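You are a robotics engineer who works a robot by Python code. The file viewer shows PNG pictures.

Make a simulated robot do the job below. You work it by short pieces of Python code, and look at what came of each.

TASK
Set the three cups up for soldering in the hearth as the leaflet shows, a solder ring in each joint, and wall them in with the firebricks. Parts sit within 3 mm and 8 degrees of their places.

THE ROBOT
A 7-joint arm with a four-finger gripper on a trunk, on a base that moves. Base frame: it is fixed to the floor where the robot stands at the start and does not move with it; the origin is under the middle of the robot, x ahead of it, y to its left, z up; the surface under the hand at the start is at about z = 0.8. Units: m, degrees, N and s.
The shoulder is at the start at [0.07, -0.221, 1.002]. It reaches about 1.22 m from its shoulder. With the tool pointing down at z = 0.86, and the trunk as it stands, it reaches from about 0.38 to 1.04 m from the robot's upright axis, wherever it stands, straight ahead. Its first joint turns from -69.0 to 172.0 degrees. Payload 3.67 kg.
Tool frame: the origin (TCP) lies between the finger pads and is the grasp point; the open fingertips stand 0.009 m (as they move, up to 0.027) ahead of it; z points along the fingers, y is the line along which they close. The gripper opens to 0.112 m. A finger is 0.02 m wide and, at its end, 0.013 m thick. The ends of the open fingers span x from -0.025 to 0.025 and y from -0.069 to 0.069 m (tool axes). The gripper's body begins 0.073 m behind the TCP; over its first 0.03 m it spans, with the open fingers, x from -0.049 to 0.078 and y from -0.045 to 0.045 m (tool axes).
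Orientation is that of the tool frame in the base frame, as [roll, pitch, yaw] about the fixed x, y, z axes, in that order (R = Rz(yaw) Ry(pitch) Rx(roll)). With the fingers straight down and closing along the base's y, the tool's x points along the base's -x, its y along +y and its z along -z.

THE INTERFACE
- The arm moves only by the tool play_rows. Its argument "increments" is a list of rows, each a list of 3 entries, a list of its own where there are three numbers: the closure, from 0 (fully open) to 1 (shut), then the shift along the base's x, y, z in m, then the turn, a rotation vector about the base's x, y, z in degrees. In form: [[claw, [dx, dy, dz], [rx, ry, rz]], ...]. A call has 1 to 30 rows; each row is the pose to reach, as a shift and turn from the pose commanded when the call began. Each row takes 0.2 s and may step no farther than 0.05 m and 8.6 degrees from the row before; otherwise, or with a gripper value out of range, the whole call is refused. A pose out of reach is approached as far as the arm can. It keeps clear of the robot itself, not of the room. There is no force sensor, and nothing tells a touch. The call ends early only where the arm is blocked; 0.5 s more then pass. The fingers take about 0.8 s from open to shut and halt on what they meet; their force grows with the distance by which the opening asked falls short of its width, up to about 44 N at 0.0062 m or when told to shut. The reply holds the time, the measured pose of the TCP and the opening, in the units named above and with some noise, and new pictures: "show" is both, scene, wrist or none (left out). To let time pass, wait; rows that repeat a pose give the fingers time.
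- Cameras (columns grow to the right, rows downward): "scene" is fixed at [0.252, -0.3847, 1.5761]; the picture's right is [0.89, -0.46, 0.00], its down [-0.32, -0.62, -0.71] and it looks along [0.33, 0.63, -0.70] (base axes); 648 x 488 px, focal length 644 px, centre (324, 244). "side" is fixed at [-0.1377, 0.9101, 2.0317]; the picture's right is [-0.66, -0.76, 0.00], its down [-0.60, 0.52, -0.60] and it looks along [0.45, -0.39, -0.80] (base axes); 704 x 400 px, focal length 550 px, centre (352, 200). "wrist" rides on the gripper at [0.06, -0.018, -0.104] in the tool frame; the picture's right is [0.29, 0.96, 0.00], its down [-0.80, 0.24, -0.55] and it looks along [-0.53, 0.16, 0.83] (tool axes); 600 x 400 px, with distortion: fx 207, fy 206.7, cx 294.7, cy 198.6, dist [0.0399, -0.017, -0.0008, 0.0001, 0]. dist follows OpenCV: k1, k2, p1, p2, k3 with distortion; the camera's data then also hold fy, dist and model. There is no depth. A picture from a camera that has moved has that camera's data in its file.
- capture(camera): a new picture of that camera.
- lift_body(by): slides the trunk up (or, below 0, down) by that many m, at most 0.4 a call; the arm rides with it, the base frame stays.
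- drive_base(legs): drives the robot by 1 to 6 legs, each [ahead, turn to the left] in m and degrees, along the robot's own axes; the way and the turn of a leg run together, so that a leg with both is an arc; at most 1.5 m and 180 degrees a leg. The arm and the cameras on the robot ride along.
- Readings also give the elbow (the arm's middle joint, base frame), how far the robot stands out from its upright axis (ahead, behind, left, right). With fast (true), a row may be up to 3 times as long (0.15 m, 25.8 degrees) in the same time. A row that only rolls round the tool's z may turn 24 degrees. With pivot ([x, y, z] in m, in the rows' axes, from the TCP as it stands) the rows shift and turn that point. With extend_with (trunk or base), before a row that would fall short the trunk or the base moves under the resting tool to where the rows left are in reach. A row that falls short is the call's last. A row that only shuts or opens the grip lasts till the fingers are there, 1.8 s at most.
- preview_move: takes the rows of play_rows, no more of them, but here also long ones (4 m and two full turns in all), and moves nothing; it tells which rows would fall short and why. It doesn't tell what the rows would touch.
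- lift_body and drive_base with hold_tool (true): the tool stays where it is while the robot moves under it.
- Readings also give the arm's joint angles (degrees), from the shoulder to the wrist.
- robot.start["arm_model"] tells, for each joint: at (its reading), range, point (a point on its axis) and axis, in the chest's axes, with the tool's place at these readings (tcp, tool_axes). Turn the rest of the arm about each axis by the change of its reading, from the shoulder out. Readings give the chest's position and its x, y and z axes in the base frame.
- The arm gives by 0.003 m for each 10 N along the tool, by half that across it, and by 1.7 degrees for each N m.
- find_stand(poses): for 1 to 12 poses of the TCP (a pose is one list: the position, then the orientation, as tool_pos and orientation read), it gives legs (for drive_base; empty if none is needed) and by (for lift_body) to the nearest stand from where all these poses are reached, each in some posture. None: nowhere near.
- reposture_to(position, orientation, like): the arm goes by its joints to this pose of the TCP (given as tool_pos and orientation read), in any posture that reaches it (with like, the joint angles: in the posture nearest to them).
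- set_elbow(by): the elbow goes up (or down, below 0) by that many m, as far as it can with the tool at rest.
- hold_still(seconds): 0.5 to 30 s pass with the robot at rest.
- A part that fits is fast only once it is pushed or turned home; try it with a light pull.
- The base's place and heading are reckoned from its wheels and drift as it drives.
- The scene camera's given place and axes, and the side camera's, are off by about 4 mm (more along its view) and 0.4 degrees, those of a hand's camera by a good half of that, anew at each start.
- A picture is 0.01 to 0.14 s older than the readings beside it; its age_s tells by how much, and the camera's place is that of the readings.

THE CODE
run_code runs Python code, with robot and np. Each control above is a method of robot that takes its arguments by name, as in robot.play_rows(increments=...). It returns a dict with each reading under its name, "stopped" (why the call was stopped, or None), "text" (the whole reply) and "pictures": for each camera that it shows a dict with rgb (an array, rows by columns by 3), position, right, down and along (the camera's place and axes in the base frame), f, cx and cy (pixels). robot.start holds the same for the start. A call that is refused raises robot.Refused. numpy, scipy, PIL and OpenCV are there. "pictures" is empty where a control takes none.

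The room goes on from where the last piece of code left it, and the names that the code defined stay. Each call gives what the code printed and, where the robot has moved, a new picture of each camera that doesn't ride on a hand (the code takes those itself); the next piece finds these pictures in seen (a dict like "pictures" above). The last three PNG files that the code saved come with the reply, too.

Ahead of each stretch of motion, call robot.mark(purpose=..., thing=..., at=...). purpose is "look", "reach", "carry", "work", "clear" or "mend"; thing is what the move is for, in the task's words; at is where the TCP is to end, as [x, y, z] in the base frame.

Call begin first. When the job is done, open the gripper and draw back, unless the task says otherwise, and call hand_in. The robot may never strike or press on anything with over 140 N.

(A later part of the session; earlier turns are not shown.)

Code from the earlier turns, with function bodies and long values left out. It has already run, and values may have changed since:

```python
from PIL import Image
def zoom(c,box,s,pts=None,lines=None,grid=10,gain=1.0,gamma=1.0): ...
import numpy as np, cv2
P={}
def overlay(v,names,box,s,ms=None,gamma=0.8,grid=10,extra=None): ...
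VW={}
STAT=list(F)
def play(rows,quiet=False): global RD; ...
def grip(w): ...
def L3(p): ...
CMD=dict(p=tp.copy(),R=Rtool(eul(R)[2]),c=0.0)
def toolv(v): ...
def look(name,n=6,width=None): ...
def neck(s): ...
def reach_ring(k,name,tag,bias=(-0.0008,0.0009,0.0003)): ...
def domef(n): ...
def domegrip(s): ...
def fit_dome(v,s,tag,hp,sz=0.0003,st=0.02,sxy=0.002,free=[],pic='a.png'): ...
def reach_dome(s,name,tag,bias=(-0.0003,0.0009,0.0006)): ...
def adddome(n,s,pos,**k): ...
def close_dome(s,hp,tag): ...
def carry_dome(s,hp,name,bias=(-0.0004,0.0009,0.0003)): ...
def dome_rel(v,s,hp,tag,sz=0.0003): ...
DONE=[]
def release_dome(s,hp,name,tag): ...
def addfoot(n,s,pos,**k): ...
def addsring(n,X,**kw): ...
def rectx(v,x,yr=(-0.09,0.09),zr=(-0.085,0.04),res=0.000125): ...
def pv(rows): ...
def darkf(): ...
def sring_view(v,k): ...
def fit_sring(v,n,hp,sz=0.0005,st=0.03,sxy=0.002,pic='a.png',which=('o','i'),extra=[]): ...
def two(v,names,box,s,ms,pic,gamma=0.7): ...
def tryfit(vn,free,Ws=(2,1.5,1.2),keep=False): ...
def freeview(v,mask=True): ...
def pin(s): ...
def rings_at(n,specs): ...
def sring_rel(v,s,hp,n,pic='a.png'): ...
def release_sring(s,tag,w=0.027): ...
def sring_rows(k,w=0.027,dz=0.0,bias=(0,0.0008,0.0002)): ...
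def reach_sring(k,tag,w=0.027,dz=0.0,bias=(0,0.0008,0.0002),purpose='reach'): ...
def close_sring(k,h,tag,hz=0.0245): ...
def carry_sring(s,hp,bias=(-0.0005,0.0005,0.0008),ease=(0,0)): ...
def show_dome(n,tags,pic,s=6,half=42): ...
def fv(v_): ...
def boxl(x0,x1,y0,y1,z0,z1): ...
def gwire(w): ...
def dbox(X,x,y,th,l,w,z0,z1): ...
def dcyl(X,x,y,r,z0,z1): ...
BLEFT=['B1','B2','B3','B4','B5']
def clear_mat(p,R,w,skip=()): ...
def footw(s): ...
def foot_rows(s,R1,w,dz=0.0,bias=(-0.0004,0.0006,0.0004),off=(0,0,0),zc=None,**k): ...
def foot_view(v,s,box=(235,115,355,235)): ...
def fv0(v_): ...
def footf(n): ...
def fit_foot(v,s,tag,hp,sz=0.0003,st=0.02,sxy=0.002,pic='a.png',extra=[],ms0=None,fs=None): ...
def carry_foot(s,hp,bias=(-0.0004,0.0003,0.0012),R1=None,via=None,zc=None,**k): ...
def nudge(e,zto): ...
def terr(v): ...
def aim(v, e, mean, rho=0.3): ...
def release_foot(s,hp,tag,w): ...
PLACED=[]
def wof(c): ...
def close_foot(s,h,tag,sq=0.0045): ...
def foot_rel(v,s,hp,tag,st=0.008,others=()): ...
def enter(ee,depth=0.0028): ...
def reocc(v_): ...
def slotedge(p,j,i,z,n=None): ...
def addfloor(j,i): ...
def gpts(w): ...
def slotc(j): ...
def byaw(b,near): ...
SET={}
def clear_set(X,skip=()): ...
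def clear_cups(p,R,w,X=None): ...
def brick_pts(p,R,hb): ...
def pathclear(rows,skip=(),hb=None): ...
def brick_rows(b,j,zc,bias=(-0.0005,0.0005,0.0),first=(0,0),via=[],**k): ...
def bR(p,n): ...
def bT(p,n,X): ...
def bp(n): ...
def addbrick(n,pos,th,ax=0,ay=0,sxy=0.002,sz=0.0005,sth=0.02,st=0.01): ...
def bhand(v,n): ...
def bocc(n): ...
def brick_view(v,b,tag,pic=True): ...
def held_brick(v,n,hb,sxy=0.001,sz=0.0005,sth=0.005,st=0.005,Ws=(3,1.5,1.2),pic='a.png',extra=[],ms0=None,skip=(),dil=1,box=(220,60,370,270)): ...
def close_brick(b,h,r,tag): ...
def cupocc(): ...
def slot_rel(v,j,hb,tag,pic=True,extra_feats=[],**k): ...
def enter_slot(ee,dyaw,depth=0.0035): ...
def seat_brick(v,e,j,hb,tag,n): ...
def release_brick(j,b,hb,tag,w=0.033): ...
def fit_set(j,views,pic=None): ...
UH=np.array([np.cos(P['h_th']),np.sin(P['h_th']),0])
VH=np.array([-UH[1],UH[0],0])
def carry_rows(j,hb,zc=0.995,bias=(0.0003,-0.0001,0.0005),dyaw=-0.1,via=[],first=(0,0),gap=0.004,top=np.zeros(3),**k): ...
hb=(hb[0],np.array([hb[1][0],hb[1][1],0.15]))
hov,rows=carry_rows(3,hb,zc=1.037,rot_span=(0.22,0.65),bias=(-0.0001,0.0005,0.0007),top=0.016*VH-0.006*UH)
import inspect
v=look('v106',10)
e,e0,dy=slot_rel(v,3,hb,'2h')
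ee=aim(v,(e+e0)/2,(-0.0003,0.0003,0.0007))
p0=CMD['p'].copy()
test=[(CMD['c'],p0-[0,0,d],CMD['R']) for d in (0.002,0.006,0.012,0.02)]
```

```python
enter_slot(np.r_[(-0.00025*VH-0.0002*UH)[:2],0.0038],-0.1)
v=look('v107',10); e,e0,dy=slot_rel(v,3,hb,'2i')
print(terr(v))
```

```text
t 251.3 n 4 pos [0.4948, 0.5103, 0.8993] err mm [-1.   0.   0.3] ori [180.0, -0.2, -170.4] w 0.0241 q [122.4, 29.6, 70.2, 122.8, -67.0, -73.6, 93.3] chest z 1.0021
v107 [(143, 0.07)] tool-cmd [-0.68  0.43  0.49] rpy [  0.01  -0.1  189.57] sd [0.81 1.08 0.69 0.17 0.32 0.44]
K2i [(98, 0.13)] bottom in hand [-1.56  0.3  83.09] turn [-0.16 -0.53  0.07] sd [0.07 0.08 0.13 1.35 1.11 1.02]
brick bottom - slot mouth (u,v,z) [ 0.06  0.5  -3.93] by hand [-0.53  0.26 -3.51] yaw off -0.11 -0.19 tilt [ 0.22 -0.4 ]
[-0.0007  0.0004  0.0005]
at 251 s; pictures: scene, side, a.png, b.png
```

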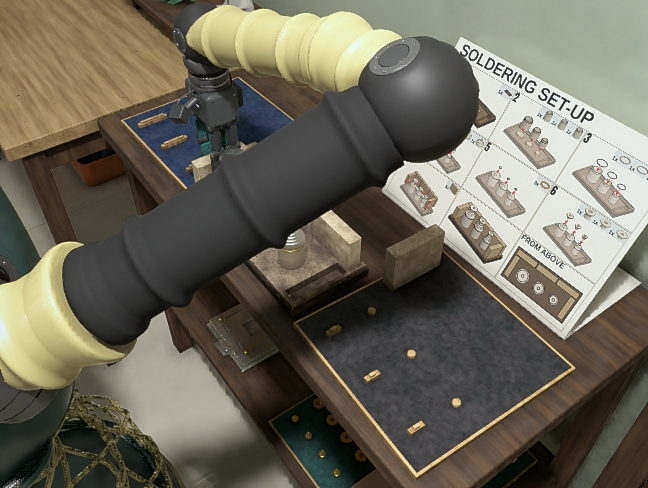

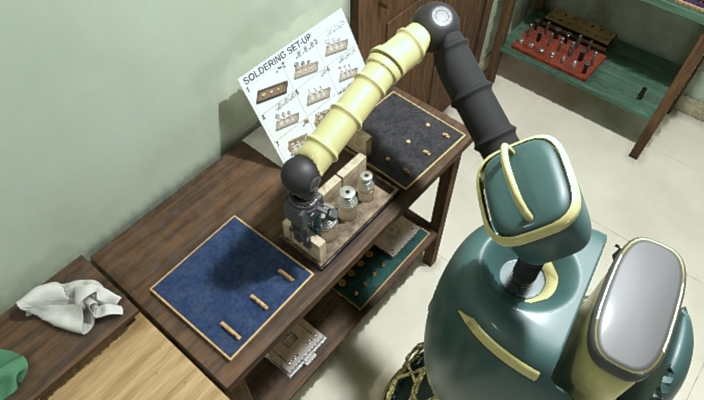

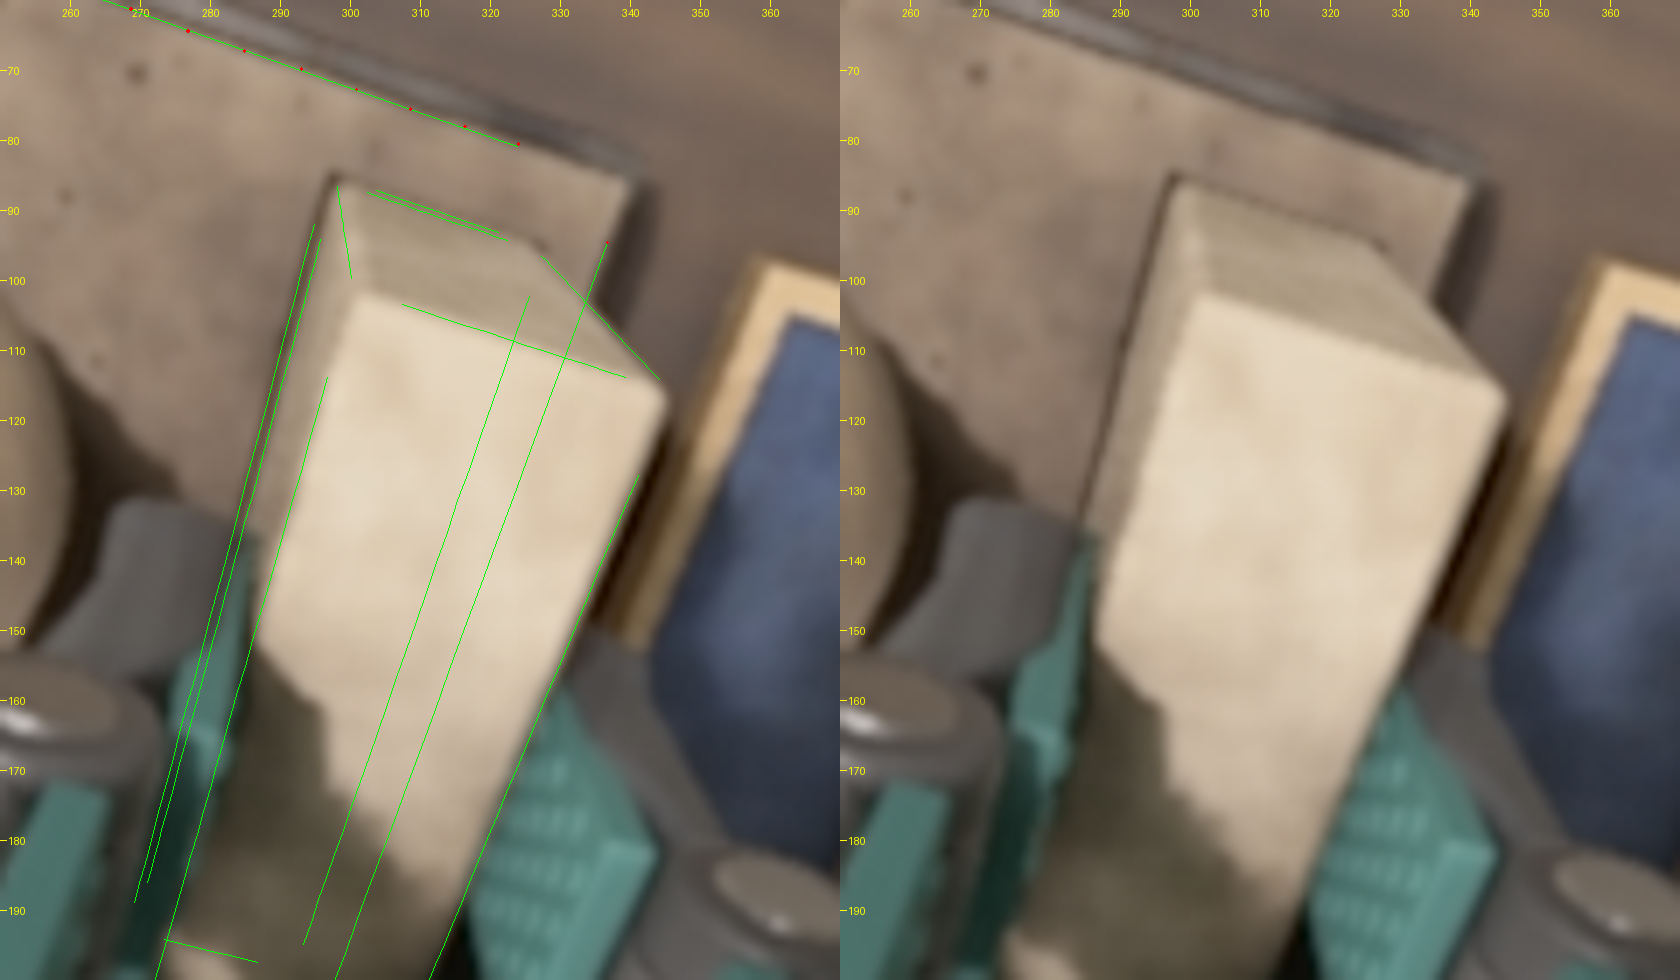

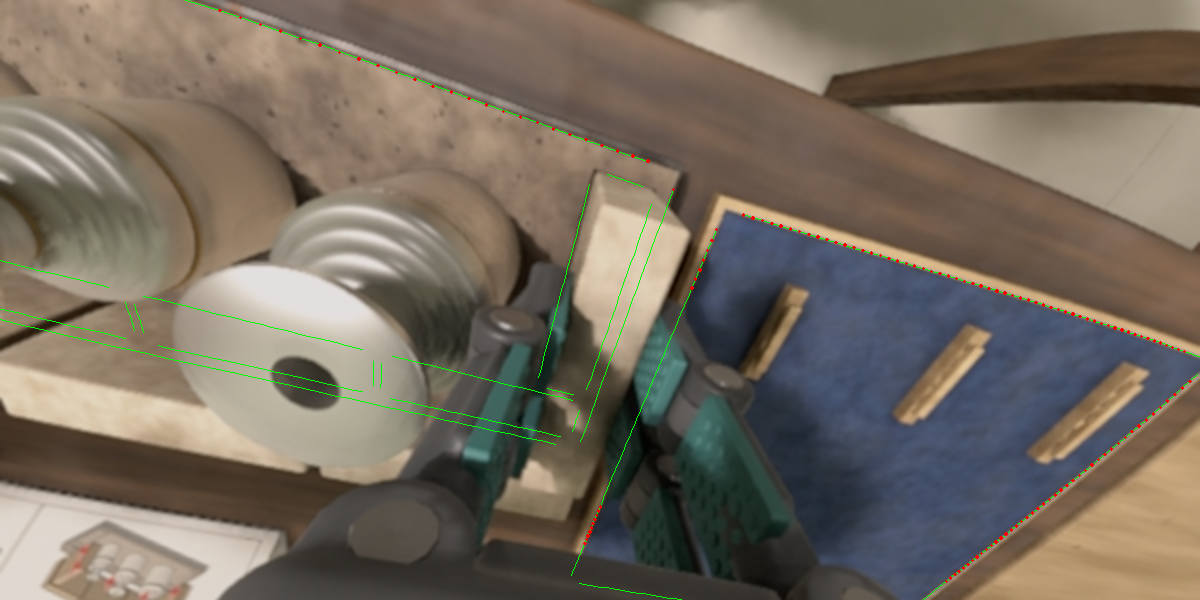

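```python
v,e,e0=seat_brick(v,(e+e0)/2,3,hb,'v108','2j')
print(terr(v))
for w_ in (0.024,0.028,0.030):
    c_=1-w_/0.112
    print(w_, wof(c_), wof(CMD['c']))
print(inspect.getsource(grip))
```

```text
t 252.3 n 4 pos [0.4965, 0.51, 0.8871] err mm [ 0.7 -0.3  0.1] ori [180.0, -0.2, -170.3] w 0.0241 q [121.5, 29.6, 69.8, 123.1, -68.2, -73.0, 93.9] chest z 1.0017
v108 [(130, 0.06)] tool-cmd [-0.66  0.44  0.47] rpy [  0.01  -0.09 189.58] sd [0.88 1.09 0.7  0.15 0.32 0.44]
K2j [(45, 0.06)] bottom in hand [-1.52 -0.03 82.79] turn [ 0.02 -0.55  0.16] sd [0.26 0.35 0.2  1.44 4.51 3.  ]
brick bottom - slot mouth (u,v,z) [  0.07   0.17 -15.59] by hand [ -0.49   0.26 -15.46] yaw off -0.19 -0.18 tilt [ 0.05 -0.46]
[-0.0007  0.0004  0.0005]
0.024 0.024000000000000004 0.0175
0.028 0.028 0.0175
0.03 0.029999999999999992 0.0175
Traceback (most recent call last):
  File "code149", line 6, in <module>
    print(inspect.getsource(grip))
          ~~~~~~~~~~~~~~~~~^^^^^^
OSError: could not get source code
at 252 s; pictures: scene, side, a.png, b.png
```

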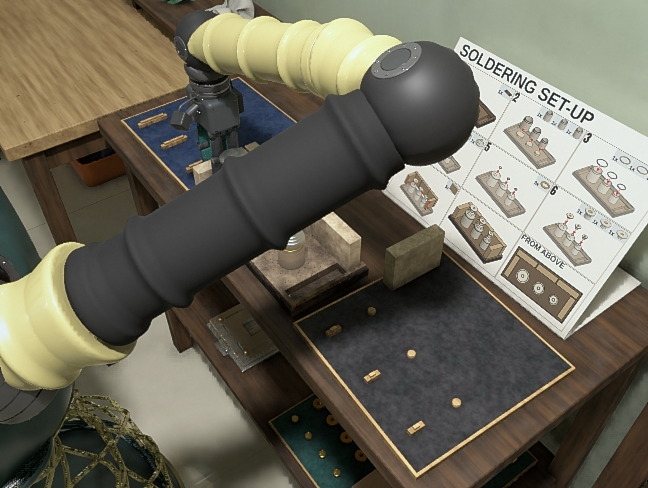

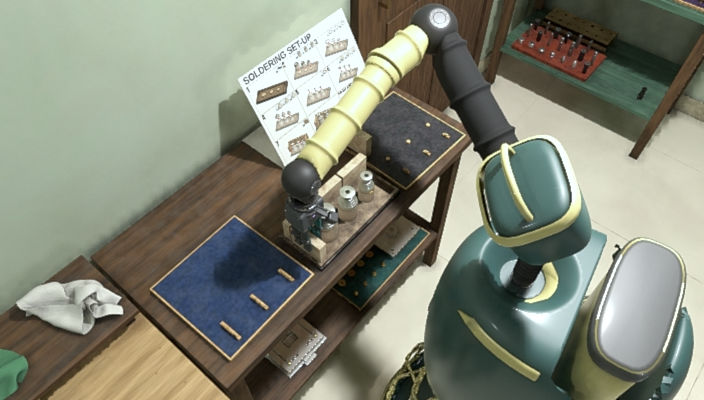

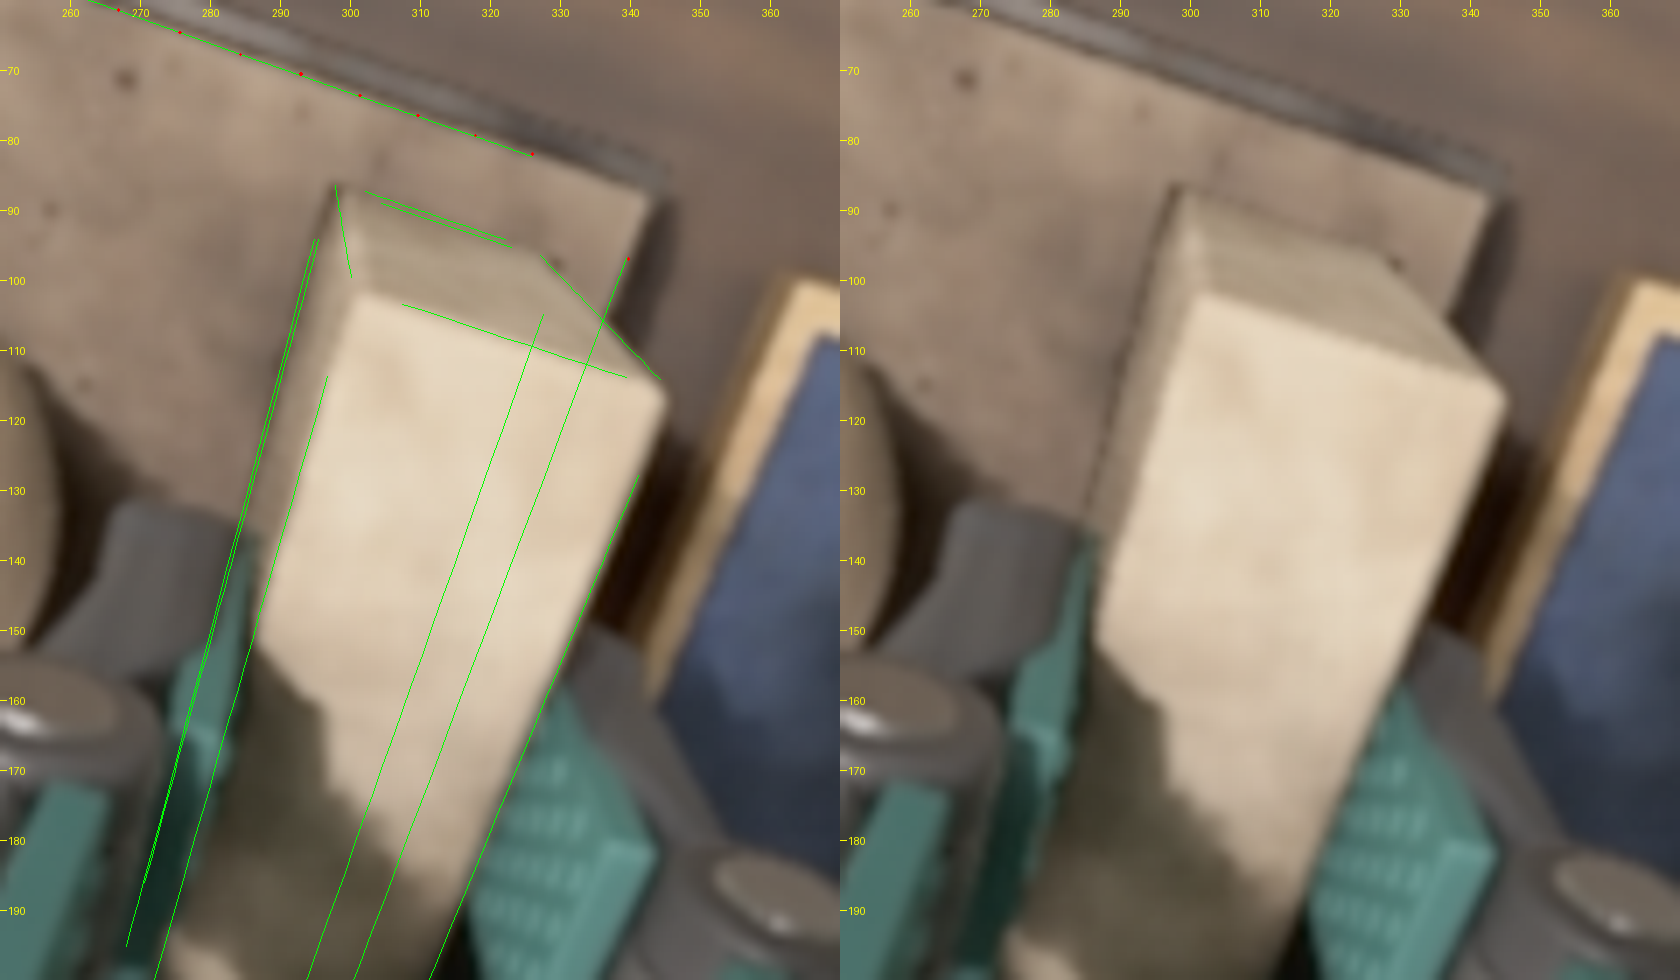

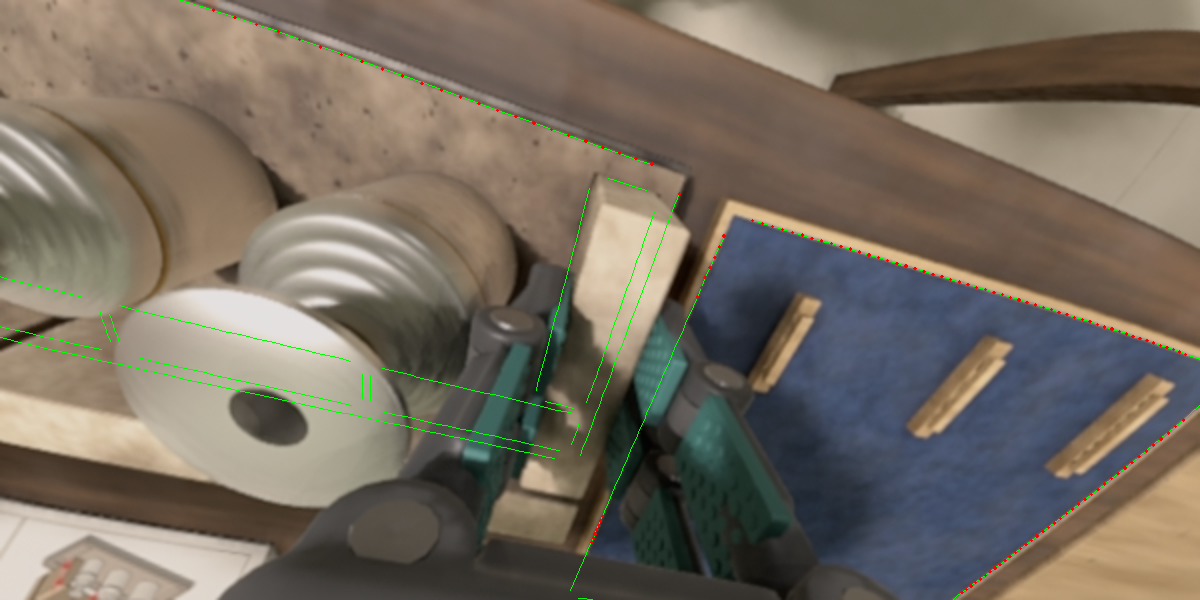

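```python
t,R=toolv(v)
for w_ in (0.024,0.027,0.028,0.030,0.032):
    out=[]
    for dz in (0,0.005,0.01,0.02,0.03,0.04,0.05,0.06):
        X=t+[0,0,dz]+gpts(w_)@R.T
        out.append(clear_cups(None,None,w_,X)['cupL'])
    print(w_,out)
print(P['h_sd'], terr(v))
```

```text
0.024 [np.float64(4.2), np.float64(4.5), np.float64(4.7), np.float64(5.2), np.float64(6.7), np.float64(11.1), np.float64(13.4), np.float64(13.4)]
0.027 [np.float64(3.3), np.float64(3.4), np.float64(3.6), np.float64(3.8), np.float64(5.4), np.float64(10.0), np.float64(11.9), np.float64(11.9)]
0.028 [np.float64(3.0), np.float64(3.1), np.float64(3.2), np.float64(3.3), np.float64(5.0), np.float64(9.7), np.float64(11.4), np.float64(11.4)]
0.03 [np.float64(2.4), np.float64(2.4), np.float64(2.4), np.float64(2.4), np.float64(4.2), np.float64(9.1), np.float64(10.4), np.float64(10.4)]
0.032 [np.float64(1.8), np.float64(1.7), np.float64(1.6), np.float64(1.4), np.float64(3.6), np.float64(8.7), np.float64(9.4), np.float64(9.4)]
0.015246434162417612 [-0.0007  0.0004  0.0005]
at 252 s; pictures: none, as the robot has not moved
```

```python
v=release_brick(3,'B2',hb,'v109',w=0.028)
overlay(v,STAT,(0,0,600,400),2,None,grid=0).save('b.png')
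print(SET,BLEFT)
```

```text
t 253.5 n 1 pos [0.4964, 0.5098, 0.8873] err mm [ 0.6 -0.5  0.3] ori [180.0, -0.2, -170.3] w 0.0272 q [121.6, 29.6, 69.7, 123.1, -68.2, -73.0, 93.8] chest z 1.0017
v109 [(133, 0.07)] tool-cmd [-0.32  0.08  0.64] rpy [  0.02  -0.09 189.58] sd [0.85 1.08 0.7  0.15 0.32 0.44]
S3 [(68, 0.07)] top - slot mouth [-0.41 -0.03 58.75] yaw off -0.14 tilt [-0.1  -0.63]
{0: 'B3', 1: 'B4', 2: 'B5', 3: 'B2'} ['B1']
at 254 s; pictures: scene, side, a.png, b.png
```

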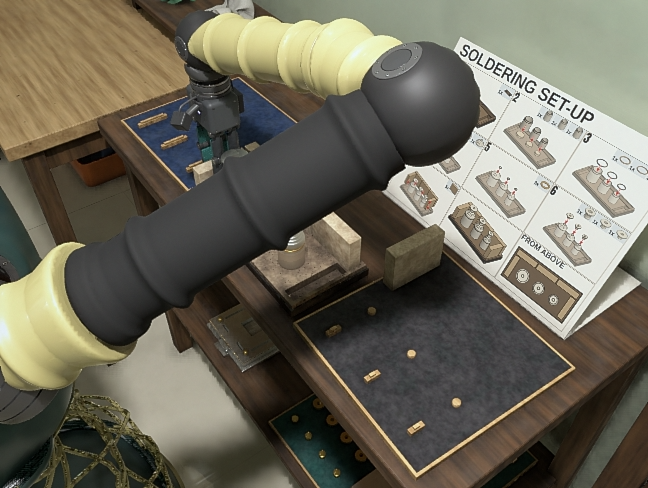

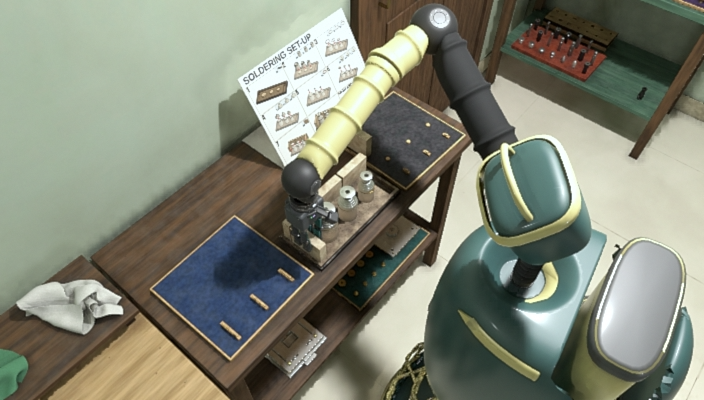

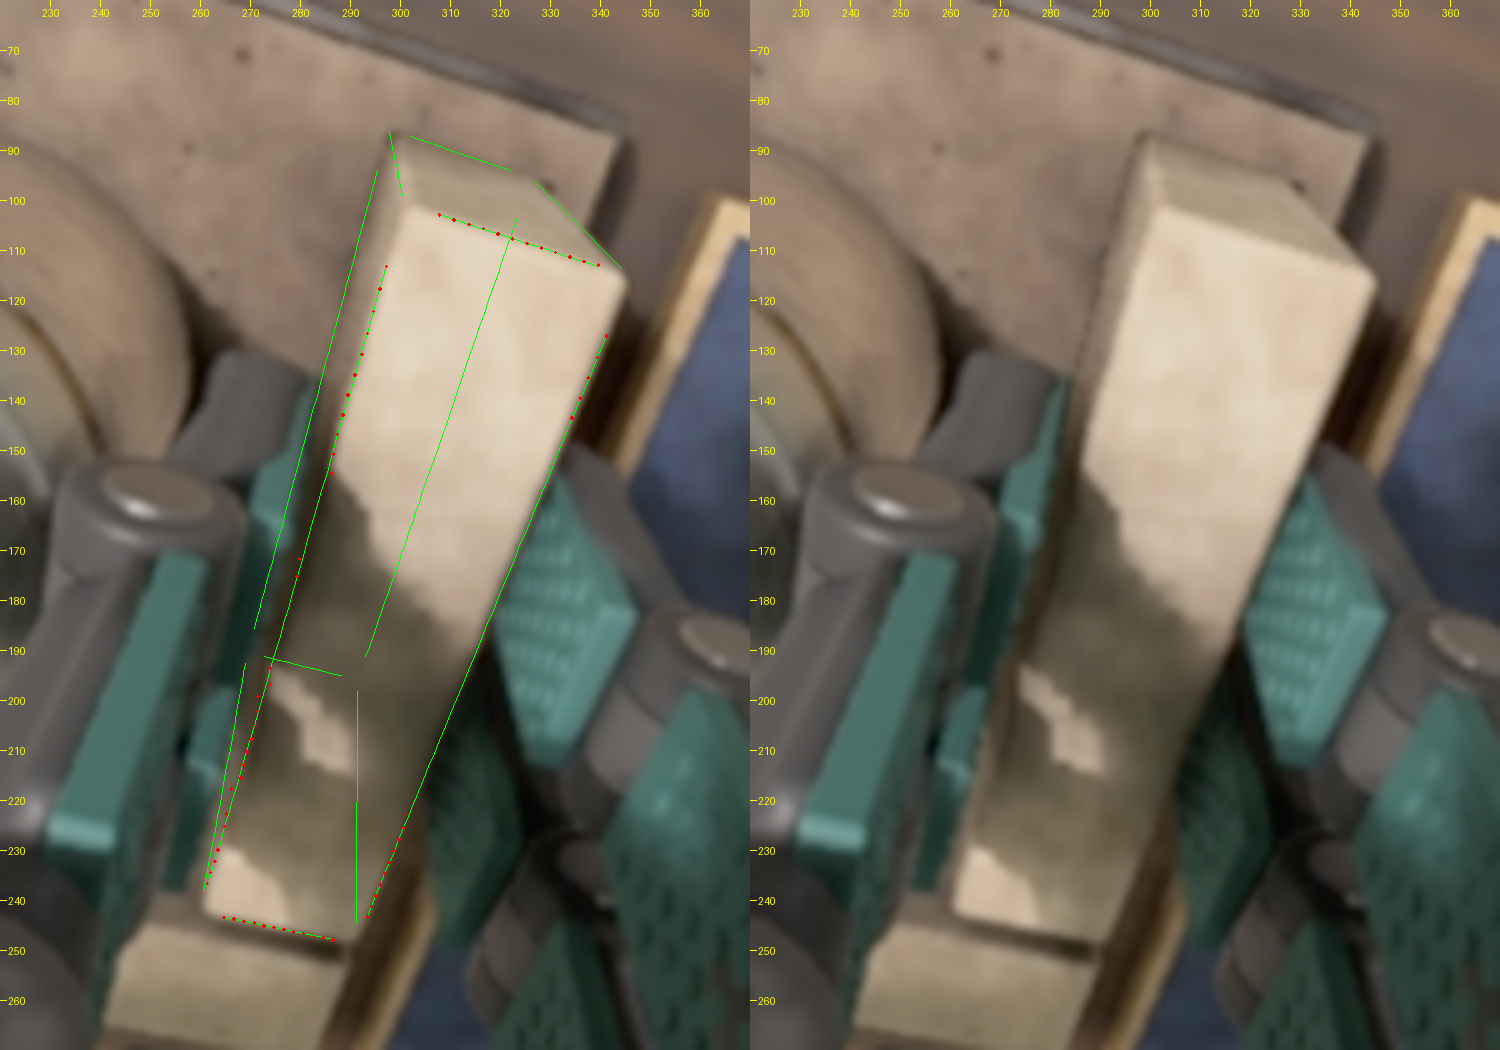

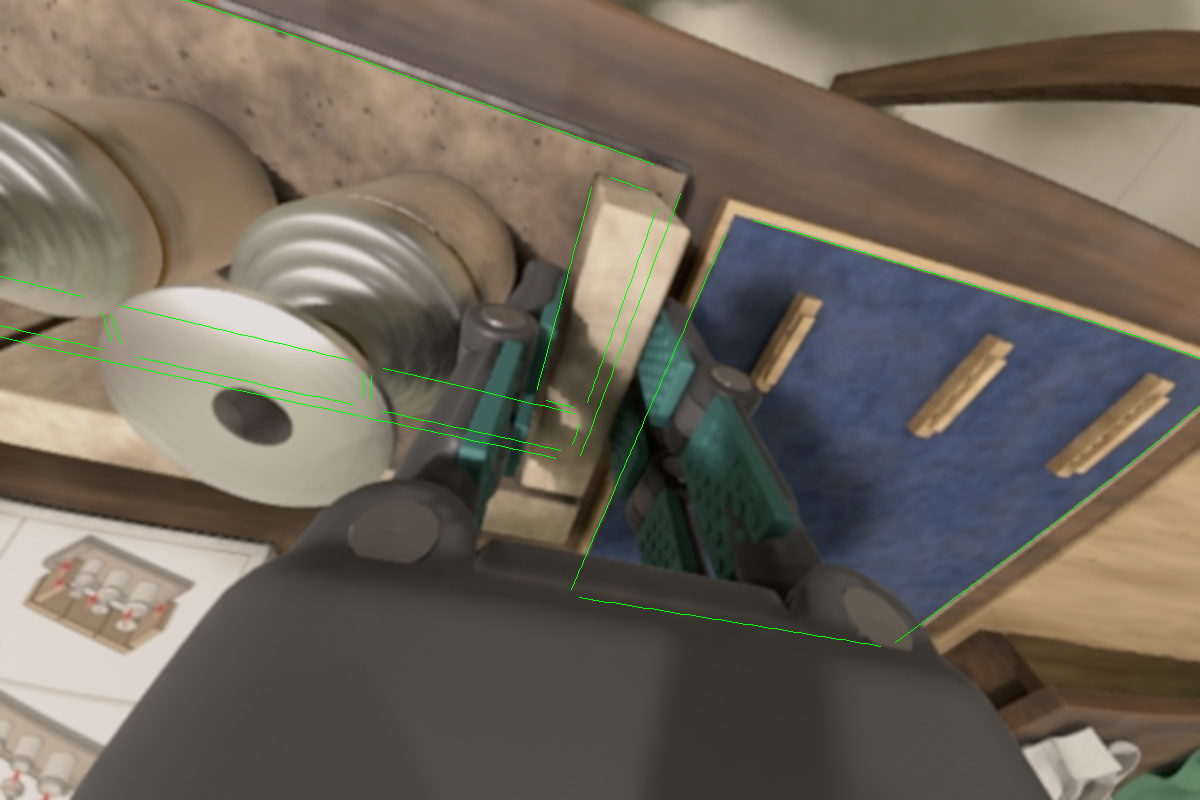

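```python
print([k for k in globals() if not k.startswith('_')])
print(list(V.keys())[-12:] if 'V' in globals() else None)
```

```text
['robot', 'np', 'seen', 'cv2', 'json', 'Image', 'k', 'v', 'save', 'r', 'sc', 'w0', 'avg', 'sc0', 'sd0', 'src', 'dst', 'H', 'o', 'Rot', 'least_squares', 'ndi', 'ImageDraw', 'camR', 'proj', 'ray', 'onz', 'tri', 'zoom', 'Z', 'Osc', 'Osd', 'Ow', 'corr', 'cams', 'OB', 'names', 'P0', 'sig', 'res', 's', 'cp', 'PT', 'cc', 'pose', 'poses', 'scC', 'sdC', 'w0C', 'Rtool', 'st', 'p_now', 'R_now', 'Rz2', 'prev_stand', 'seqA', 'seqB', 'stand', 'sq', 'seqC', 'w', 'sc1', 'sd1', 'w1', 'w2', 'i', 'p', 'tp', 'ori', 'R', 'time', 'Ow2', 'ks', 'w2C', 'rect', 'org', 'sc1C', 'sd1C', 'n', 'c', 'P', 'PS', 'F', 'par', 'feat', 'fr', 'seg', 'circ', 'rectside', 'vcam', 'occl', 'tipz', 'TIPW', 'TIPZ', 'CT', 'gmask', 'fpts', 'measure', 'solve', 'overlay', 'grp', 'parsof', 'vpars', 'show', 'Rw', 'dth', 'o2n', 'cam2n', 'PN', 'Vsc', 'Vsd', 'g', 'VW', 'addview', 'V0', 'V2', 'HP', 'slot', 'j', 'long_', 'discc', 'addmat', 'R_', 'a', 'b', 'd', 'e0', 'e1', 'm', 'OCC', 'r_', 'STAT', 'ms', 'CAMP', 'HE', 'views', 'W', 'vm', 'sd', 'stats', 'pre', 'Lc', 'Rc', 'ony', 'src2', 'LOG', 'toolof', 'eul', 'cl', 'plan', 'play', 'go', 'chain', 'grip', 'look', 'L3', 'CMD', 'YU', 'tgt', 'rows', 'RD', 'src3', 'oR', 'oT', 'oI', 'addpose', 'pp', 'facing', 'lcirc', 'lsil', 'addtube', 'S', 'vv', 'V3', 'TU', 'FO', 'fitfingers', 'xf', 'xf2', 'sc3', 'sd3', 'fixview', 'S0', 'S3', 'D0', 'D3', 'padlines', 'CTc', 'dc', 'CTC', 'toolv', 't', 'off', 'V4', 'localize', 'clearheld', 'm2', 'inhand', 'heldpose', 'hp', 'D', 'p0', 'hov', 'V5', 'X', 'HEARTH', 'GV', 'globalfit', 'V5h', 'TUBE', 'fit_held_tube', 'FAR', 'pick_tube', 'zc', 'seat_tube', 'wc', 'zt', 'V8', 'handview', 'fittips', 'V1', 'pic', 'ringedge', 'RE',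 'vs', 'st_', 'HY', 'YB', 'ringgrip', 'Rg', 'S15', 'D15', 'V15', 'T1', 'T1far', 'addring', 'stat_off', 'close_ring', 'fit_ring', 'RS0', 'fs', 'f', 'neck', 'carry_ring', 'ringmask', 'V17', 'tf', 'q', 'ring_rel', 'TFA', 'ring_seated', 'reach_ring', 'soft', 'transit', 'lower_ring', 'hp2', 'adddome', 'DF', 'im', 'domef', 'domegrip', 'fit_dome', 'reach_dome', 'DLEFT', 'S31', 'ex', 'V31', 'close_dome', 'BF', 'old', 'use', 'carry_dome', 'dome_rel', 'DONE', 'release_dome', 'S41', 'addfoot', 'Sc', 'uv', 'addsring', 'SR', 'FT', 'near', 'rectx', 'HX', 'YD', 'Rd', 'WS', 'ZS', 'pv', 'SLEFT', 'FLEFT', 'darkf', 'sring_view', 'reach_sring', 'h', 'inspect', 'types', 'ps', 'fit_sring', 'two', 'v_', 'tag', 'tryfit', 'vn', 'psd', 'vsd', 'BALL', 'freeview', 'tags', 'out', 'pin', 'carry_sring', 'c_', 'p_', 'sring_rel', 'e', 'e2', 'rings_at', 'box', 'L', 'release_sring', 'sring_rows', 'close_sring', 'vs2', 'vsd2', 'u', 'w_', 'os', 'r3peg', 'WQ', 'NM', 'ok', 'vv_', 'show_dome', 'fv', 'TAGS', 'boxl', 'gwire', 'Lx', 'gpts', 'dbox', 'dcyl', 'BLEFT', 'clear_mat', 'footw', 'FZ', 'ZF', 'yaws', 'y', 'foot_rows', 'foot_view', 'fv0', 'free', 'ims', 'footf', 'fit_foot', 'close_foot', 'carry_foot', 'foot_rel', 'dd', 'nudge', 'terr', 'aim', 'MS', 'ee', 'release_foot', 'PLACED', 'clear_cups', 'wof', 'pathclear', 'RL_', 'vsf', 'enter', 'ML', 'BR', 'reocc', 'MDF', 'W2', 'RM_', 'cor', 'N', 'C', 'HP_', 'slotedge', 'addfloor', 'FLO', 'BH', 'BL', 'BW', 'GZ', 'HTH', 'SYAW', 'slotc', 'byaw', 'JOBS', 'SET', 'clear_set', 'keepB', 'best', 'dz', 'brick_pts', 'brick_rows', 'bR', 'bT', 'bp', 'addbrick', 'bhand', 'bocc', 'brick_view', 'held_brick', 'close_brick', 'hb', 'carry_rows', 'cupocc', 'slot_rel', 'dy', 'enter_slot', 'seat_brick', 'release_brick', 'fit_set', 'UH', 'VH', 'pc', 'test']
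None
at 254 s; pictures: none, as the robot has not moved
```

```python
a=zoom(VW['v108'],(40,70,280,270),4,gamma=0.7); b=zoom(VW['v109'],(40,70,280,270),4,gamma=0.7)
im=Image.new('RGB',(a.width*2,a.height)); im.paste(a,(0,0)); im.paste(b,(a.width,0)); im.save('a.png')
a=zoom(VW['v108'],(160,80,270,200),8,gamma=0.6); b=zoom(VW['v109'],(160,80,270,200),8,gamma=0.6)
im=Image.new('RGB',(a.width*2,a.height)); im.paste(a,(0,0)); im.paste(b,(a.width,0)); im.save('b.png')
a=zoom(VW['v108'],(170,170,260,270),9,gamma=0.6); b=zoom(VW['v109'],(170,170,260,270),9,gamma=0.6)
im=Image.new('RGB',(a.width*2,a.height)); im.paste(a,(0,0)); im.paste(b,(a.width,0)); im.save('c.png')
print({k:round(P[k]*1000,2) for k in P if k.startswith(('sF','sD','sT','sR','sr','sB'))})
print(pin('L'),PLACED,DONE)
```

```text
{'sTL_R': np.float64(29.77), 'sTL_Ri': np.float64(24.52), 'sTL_Rn': np.float64(26.37), 'sTL_Rb': np.float64(28.85), 'sTL_H': np.float64(64.78), 'sTL_Hs': np.float64(56.06), 'sTM_R': np.float64(25.79), 'sTM_Ri': np.float64(20.51), 'sTM_Rn': np.float64(22.15), 'sTM_Rb': np.float64(24.91), 'sTM_H': np.float64(57.05), 'sTM_Hs': np.float64(47.94), 'sTS_R': np.float64(21.72), 'sTS_Ri': np.float64(16.57), 'sTS_Rn': np.float64(18.23), 'sTS_Rb': np.float64(20.73), 'sTS_H': np.float64(48.64), 'sTS_Hs': np.float64(39.89), 'sD_hb': np.float64(9.5), 'sD_rp': np.float64(5.98), 'sD_H': np.float64(34.99), 'sD_hp': np.float64(24.99), 'sD_Rp': 11.5, 'sDL_R': np.float64(29.53), 'sDM_R': np.float64(25.73), 'sDS_R': np.float64(21.62), 'sF_H': np.float64(21.41), 'sF_Hd': np.float64(18.49), 'sF_rh': np.float64(6.37), 'sF_rs': np.float64(9.77), 'sFL_R': np.float64(23.79), 'sFM_R': 19.85, 'sFS_R': np.float64(15.85)}
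[0.5019 0.4485 0.9149] [] ['L', 'M', 'S']
at 254 s; pictures: a.png, b.png, c.png
```

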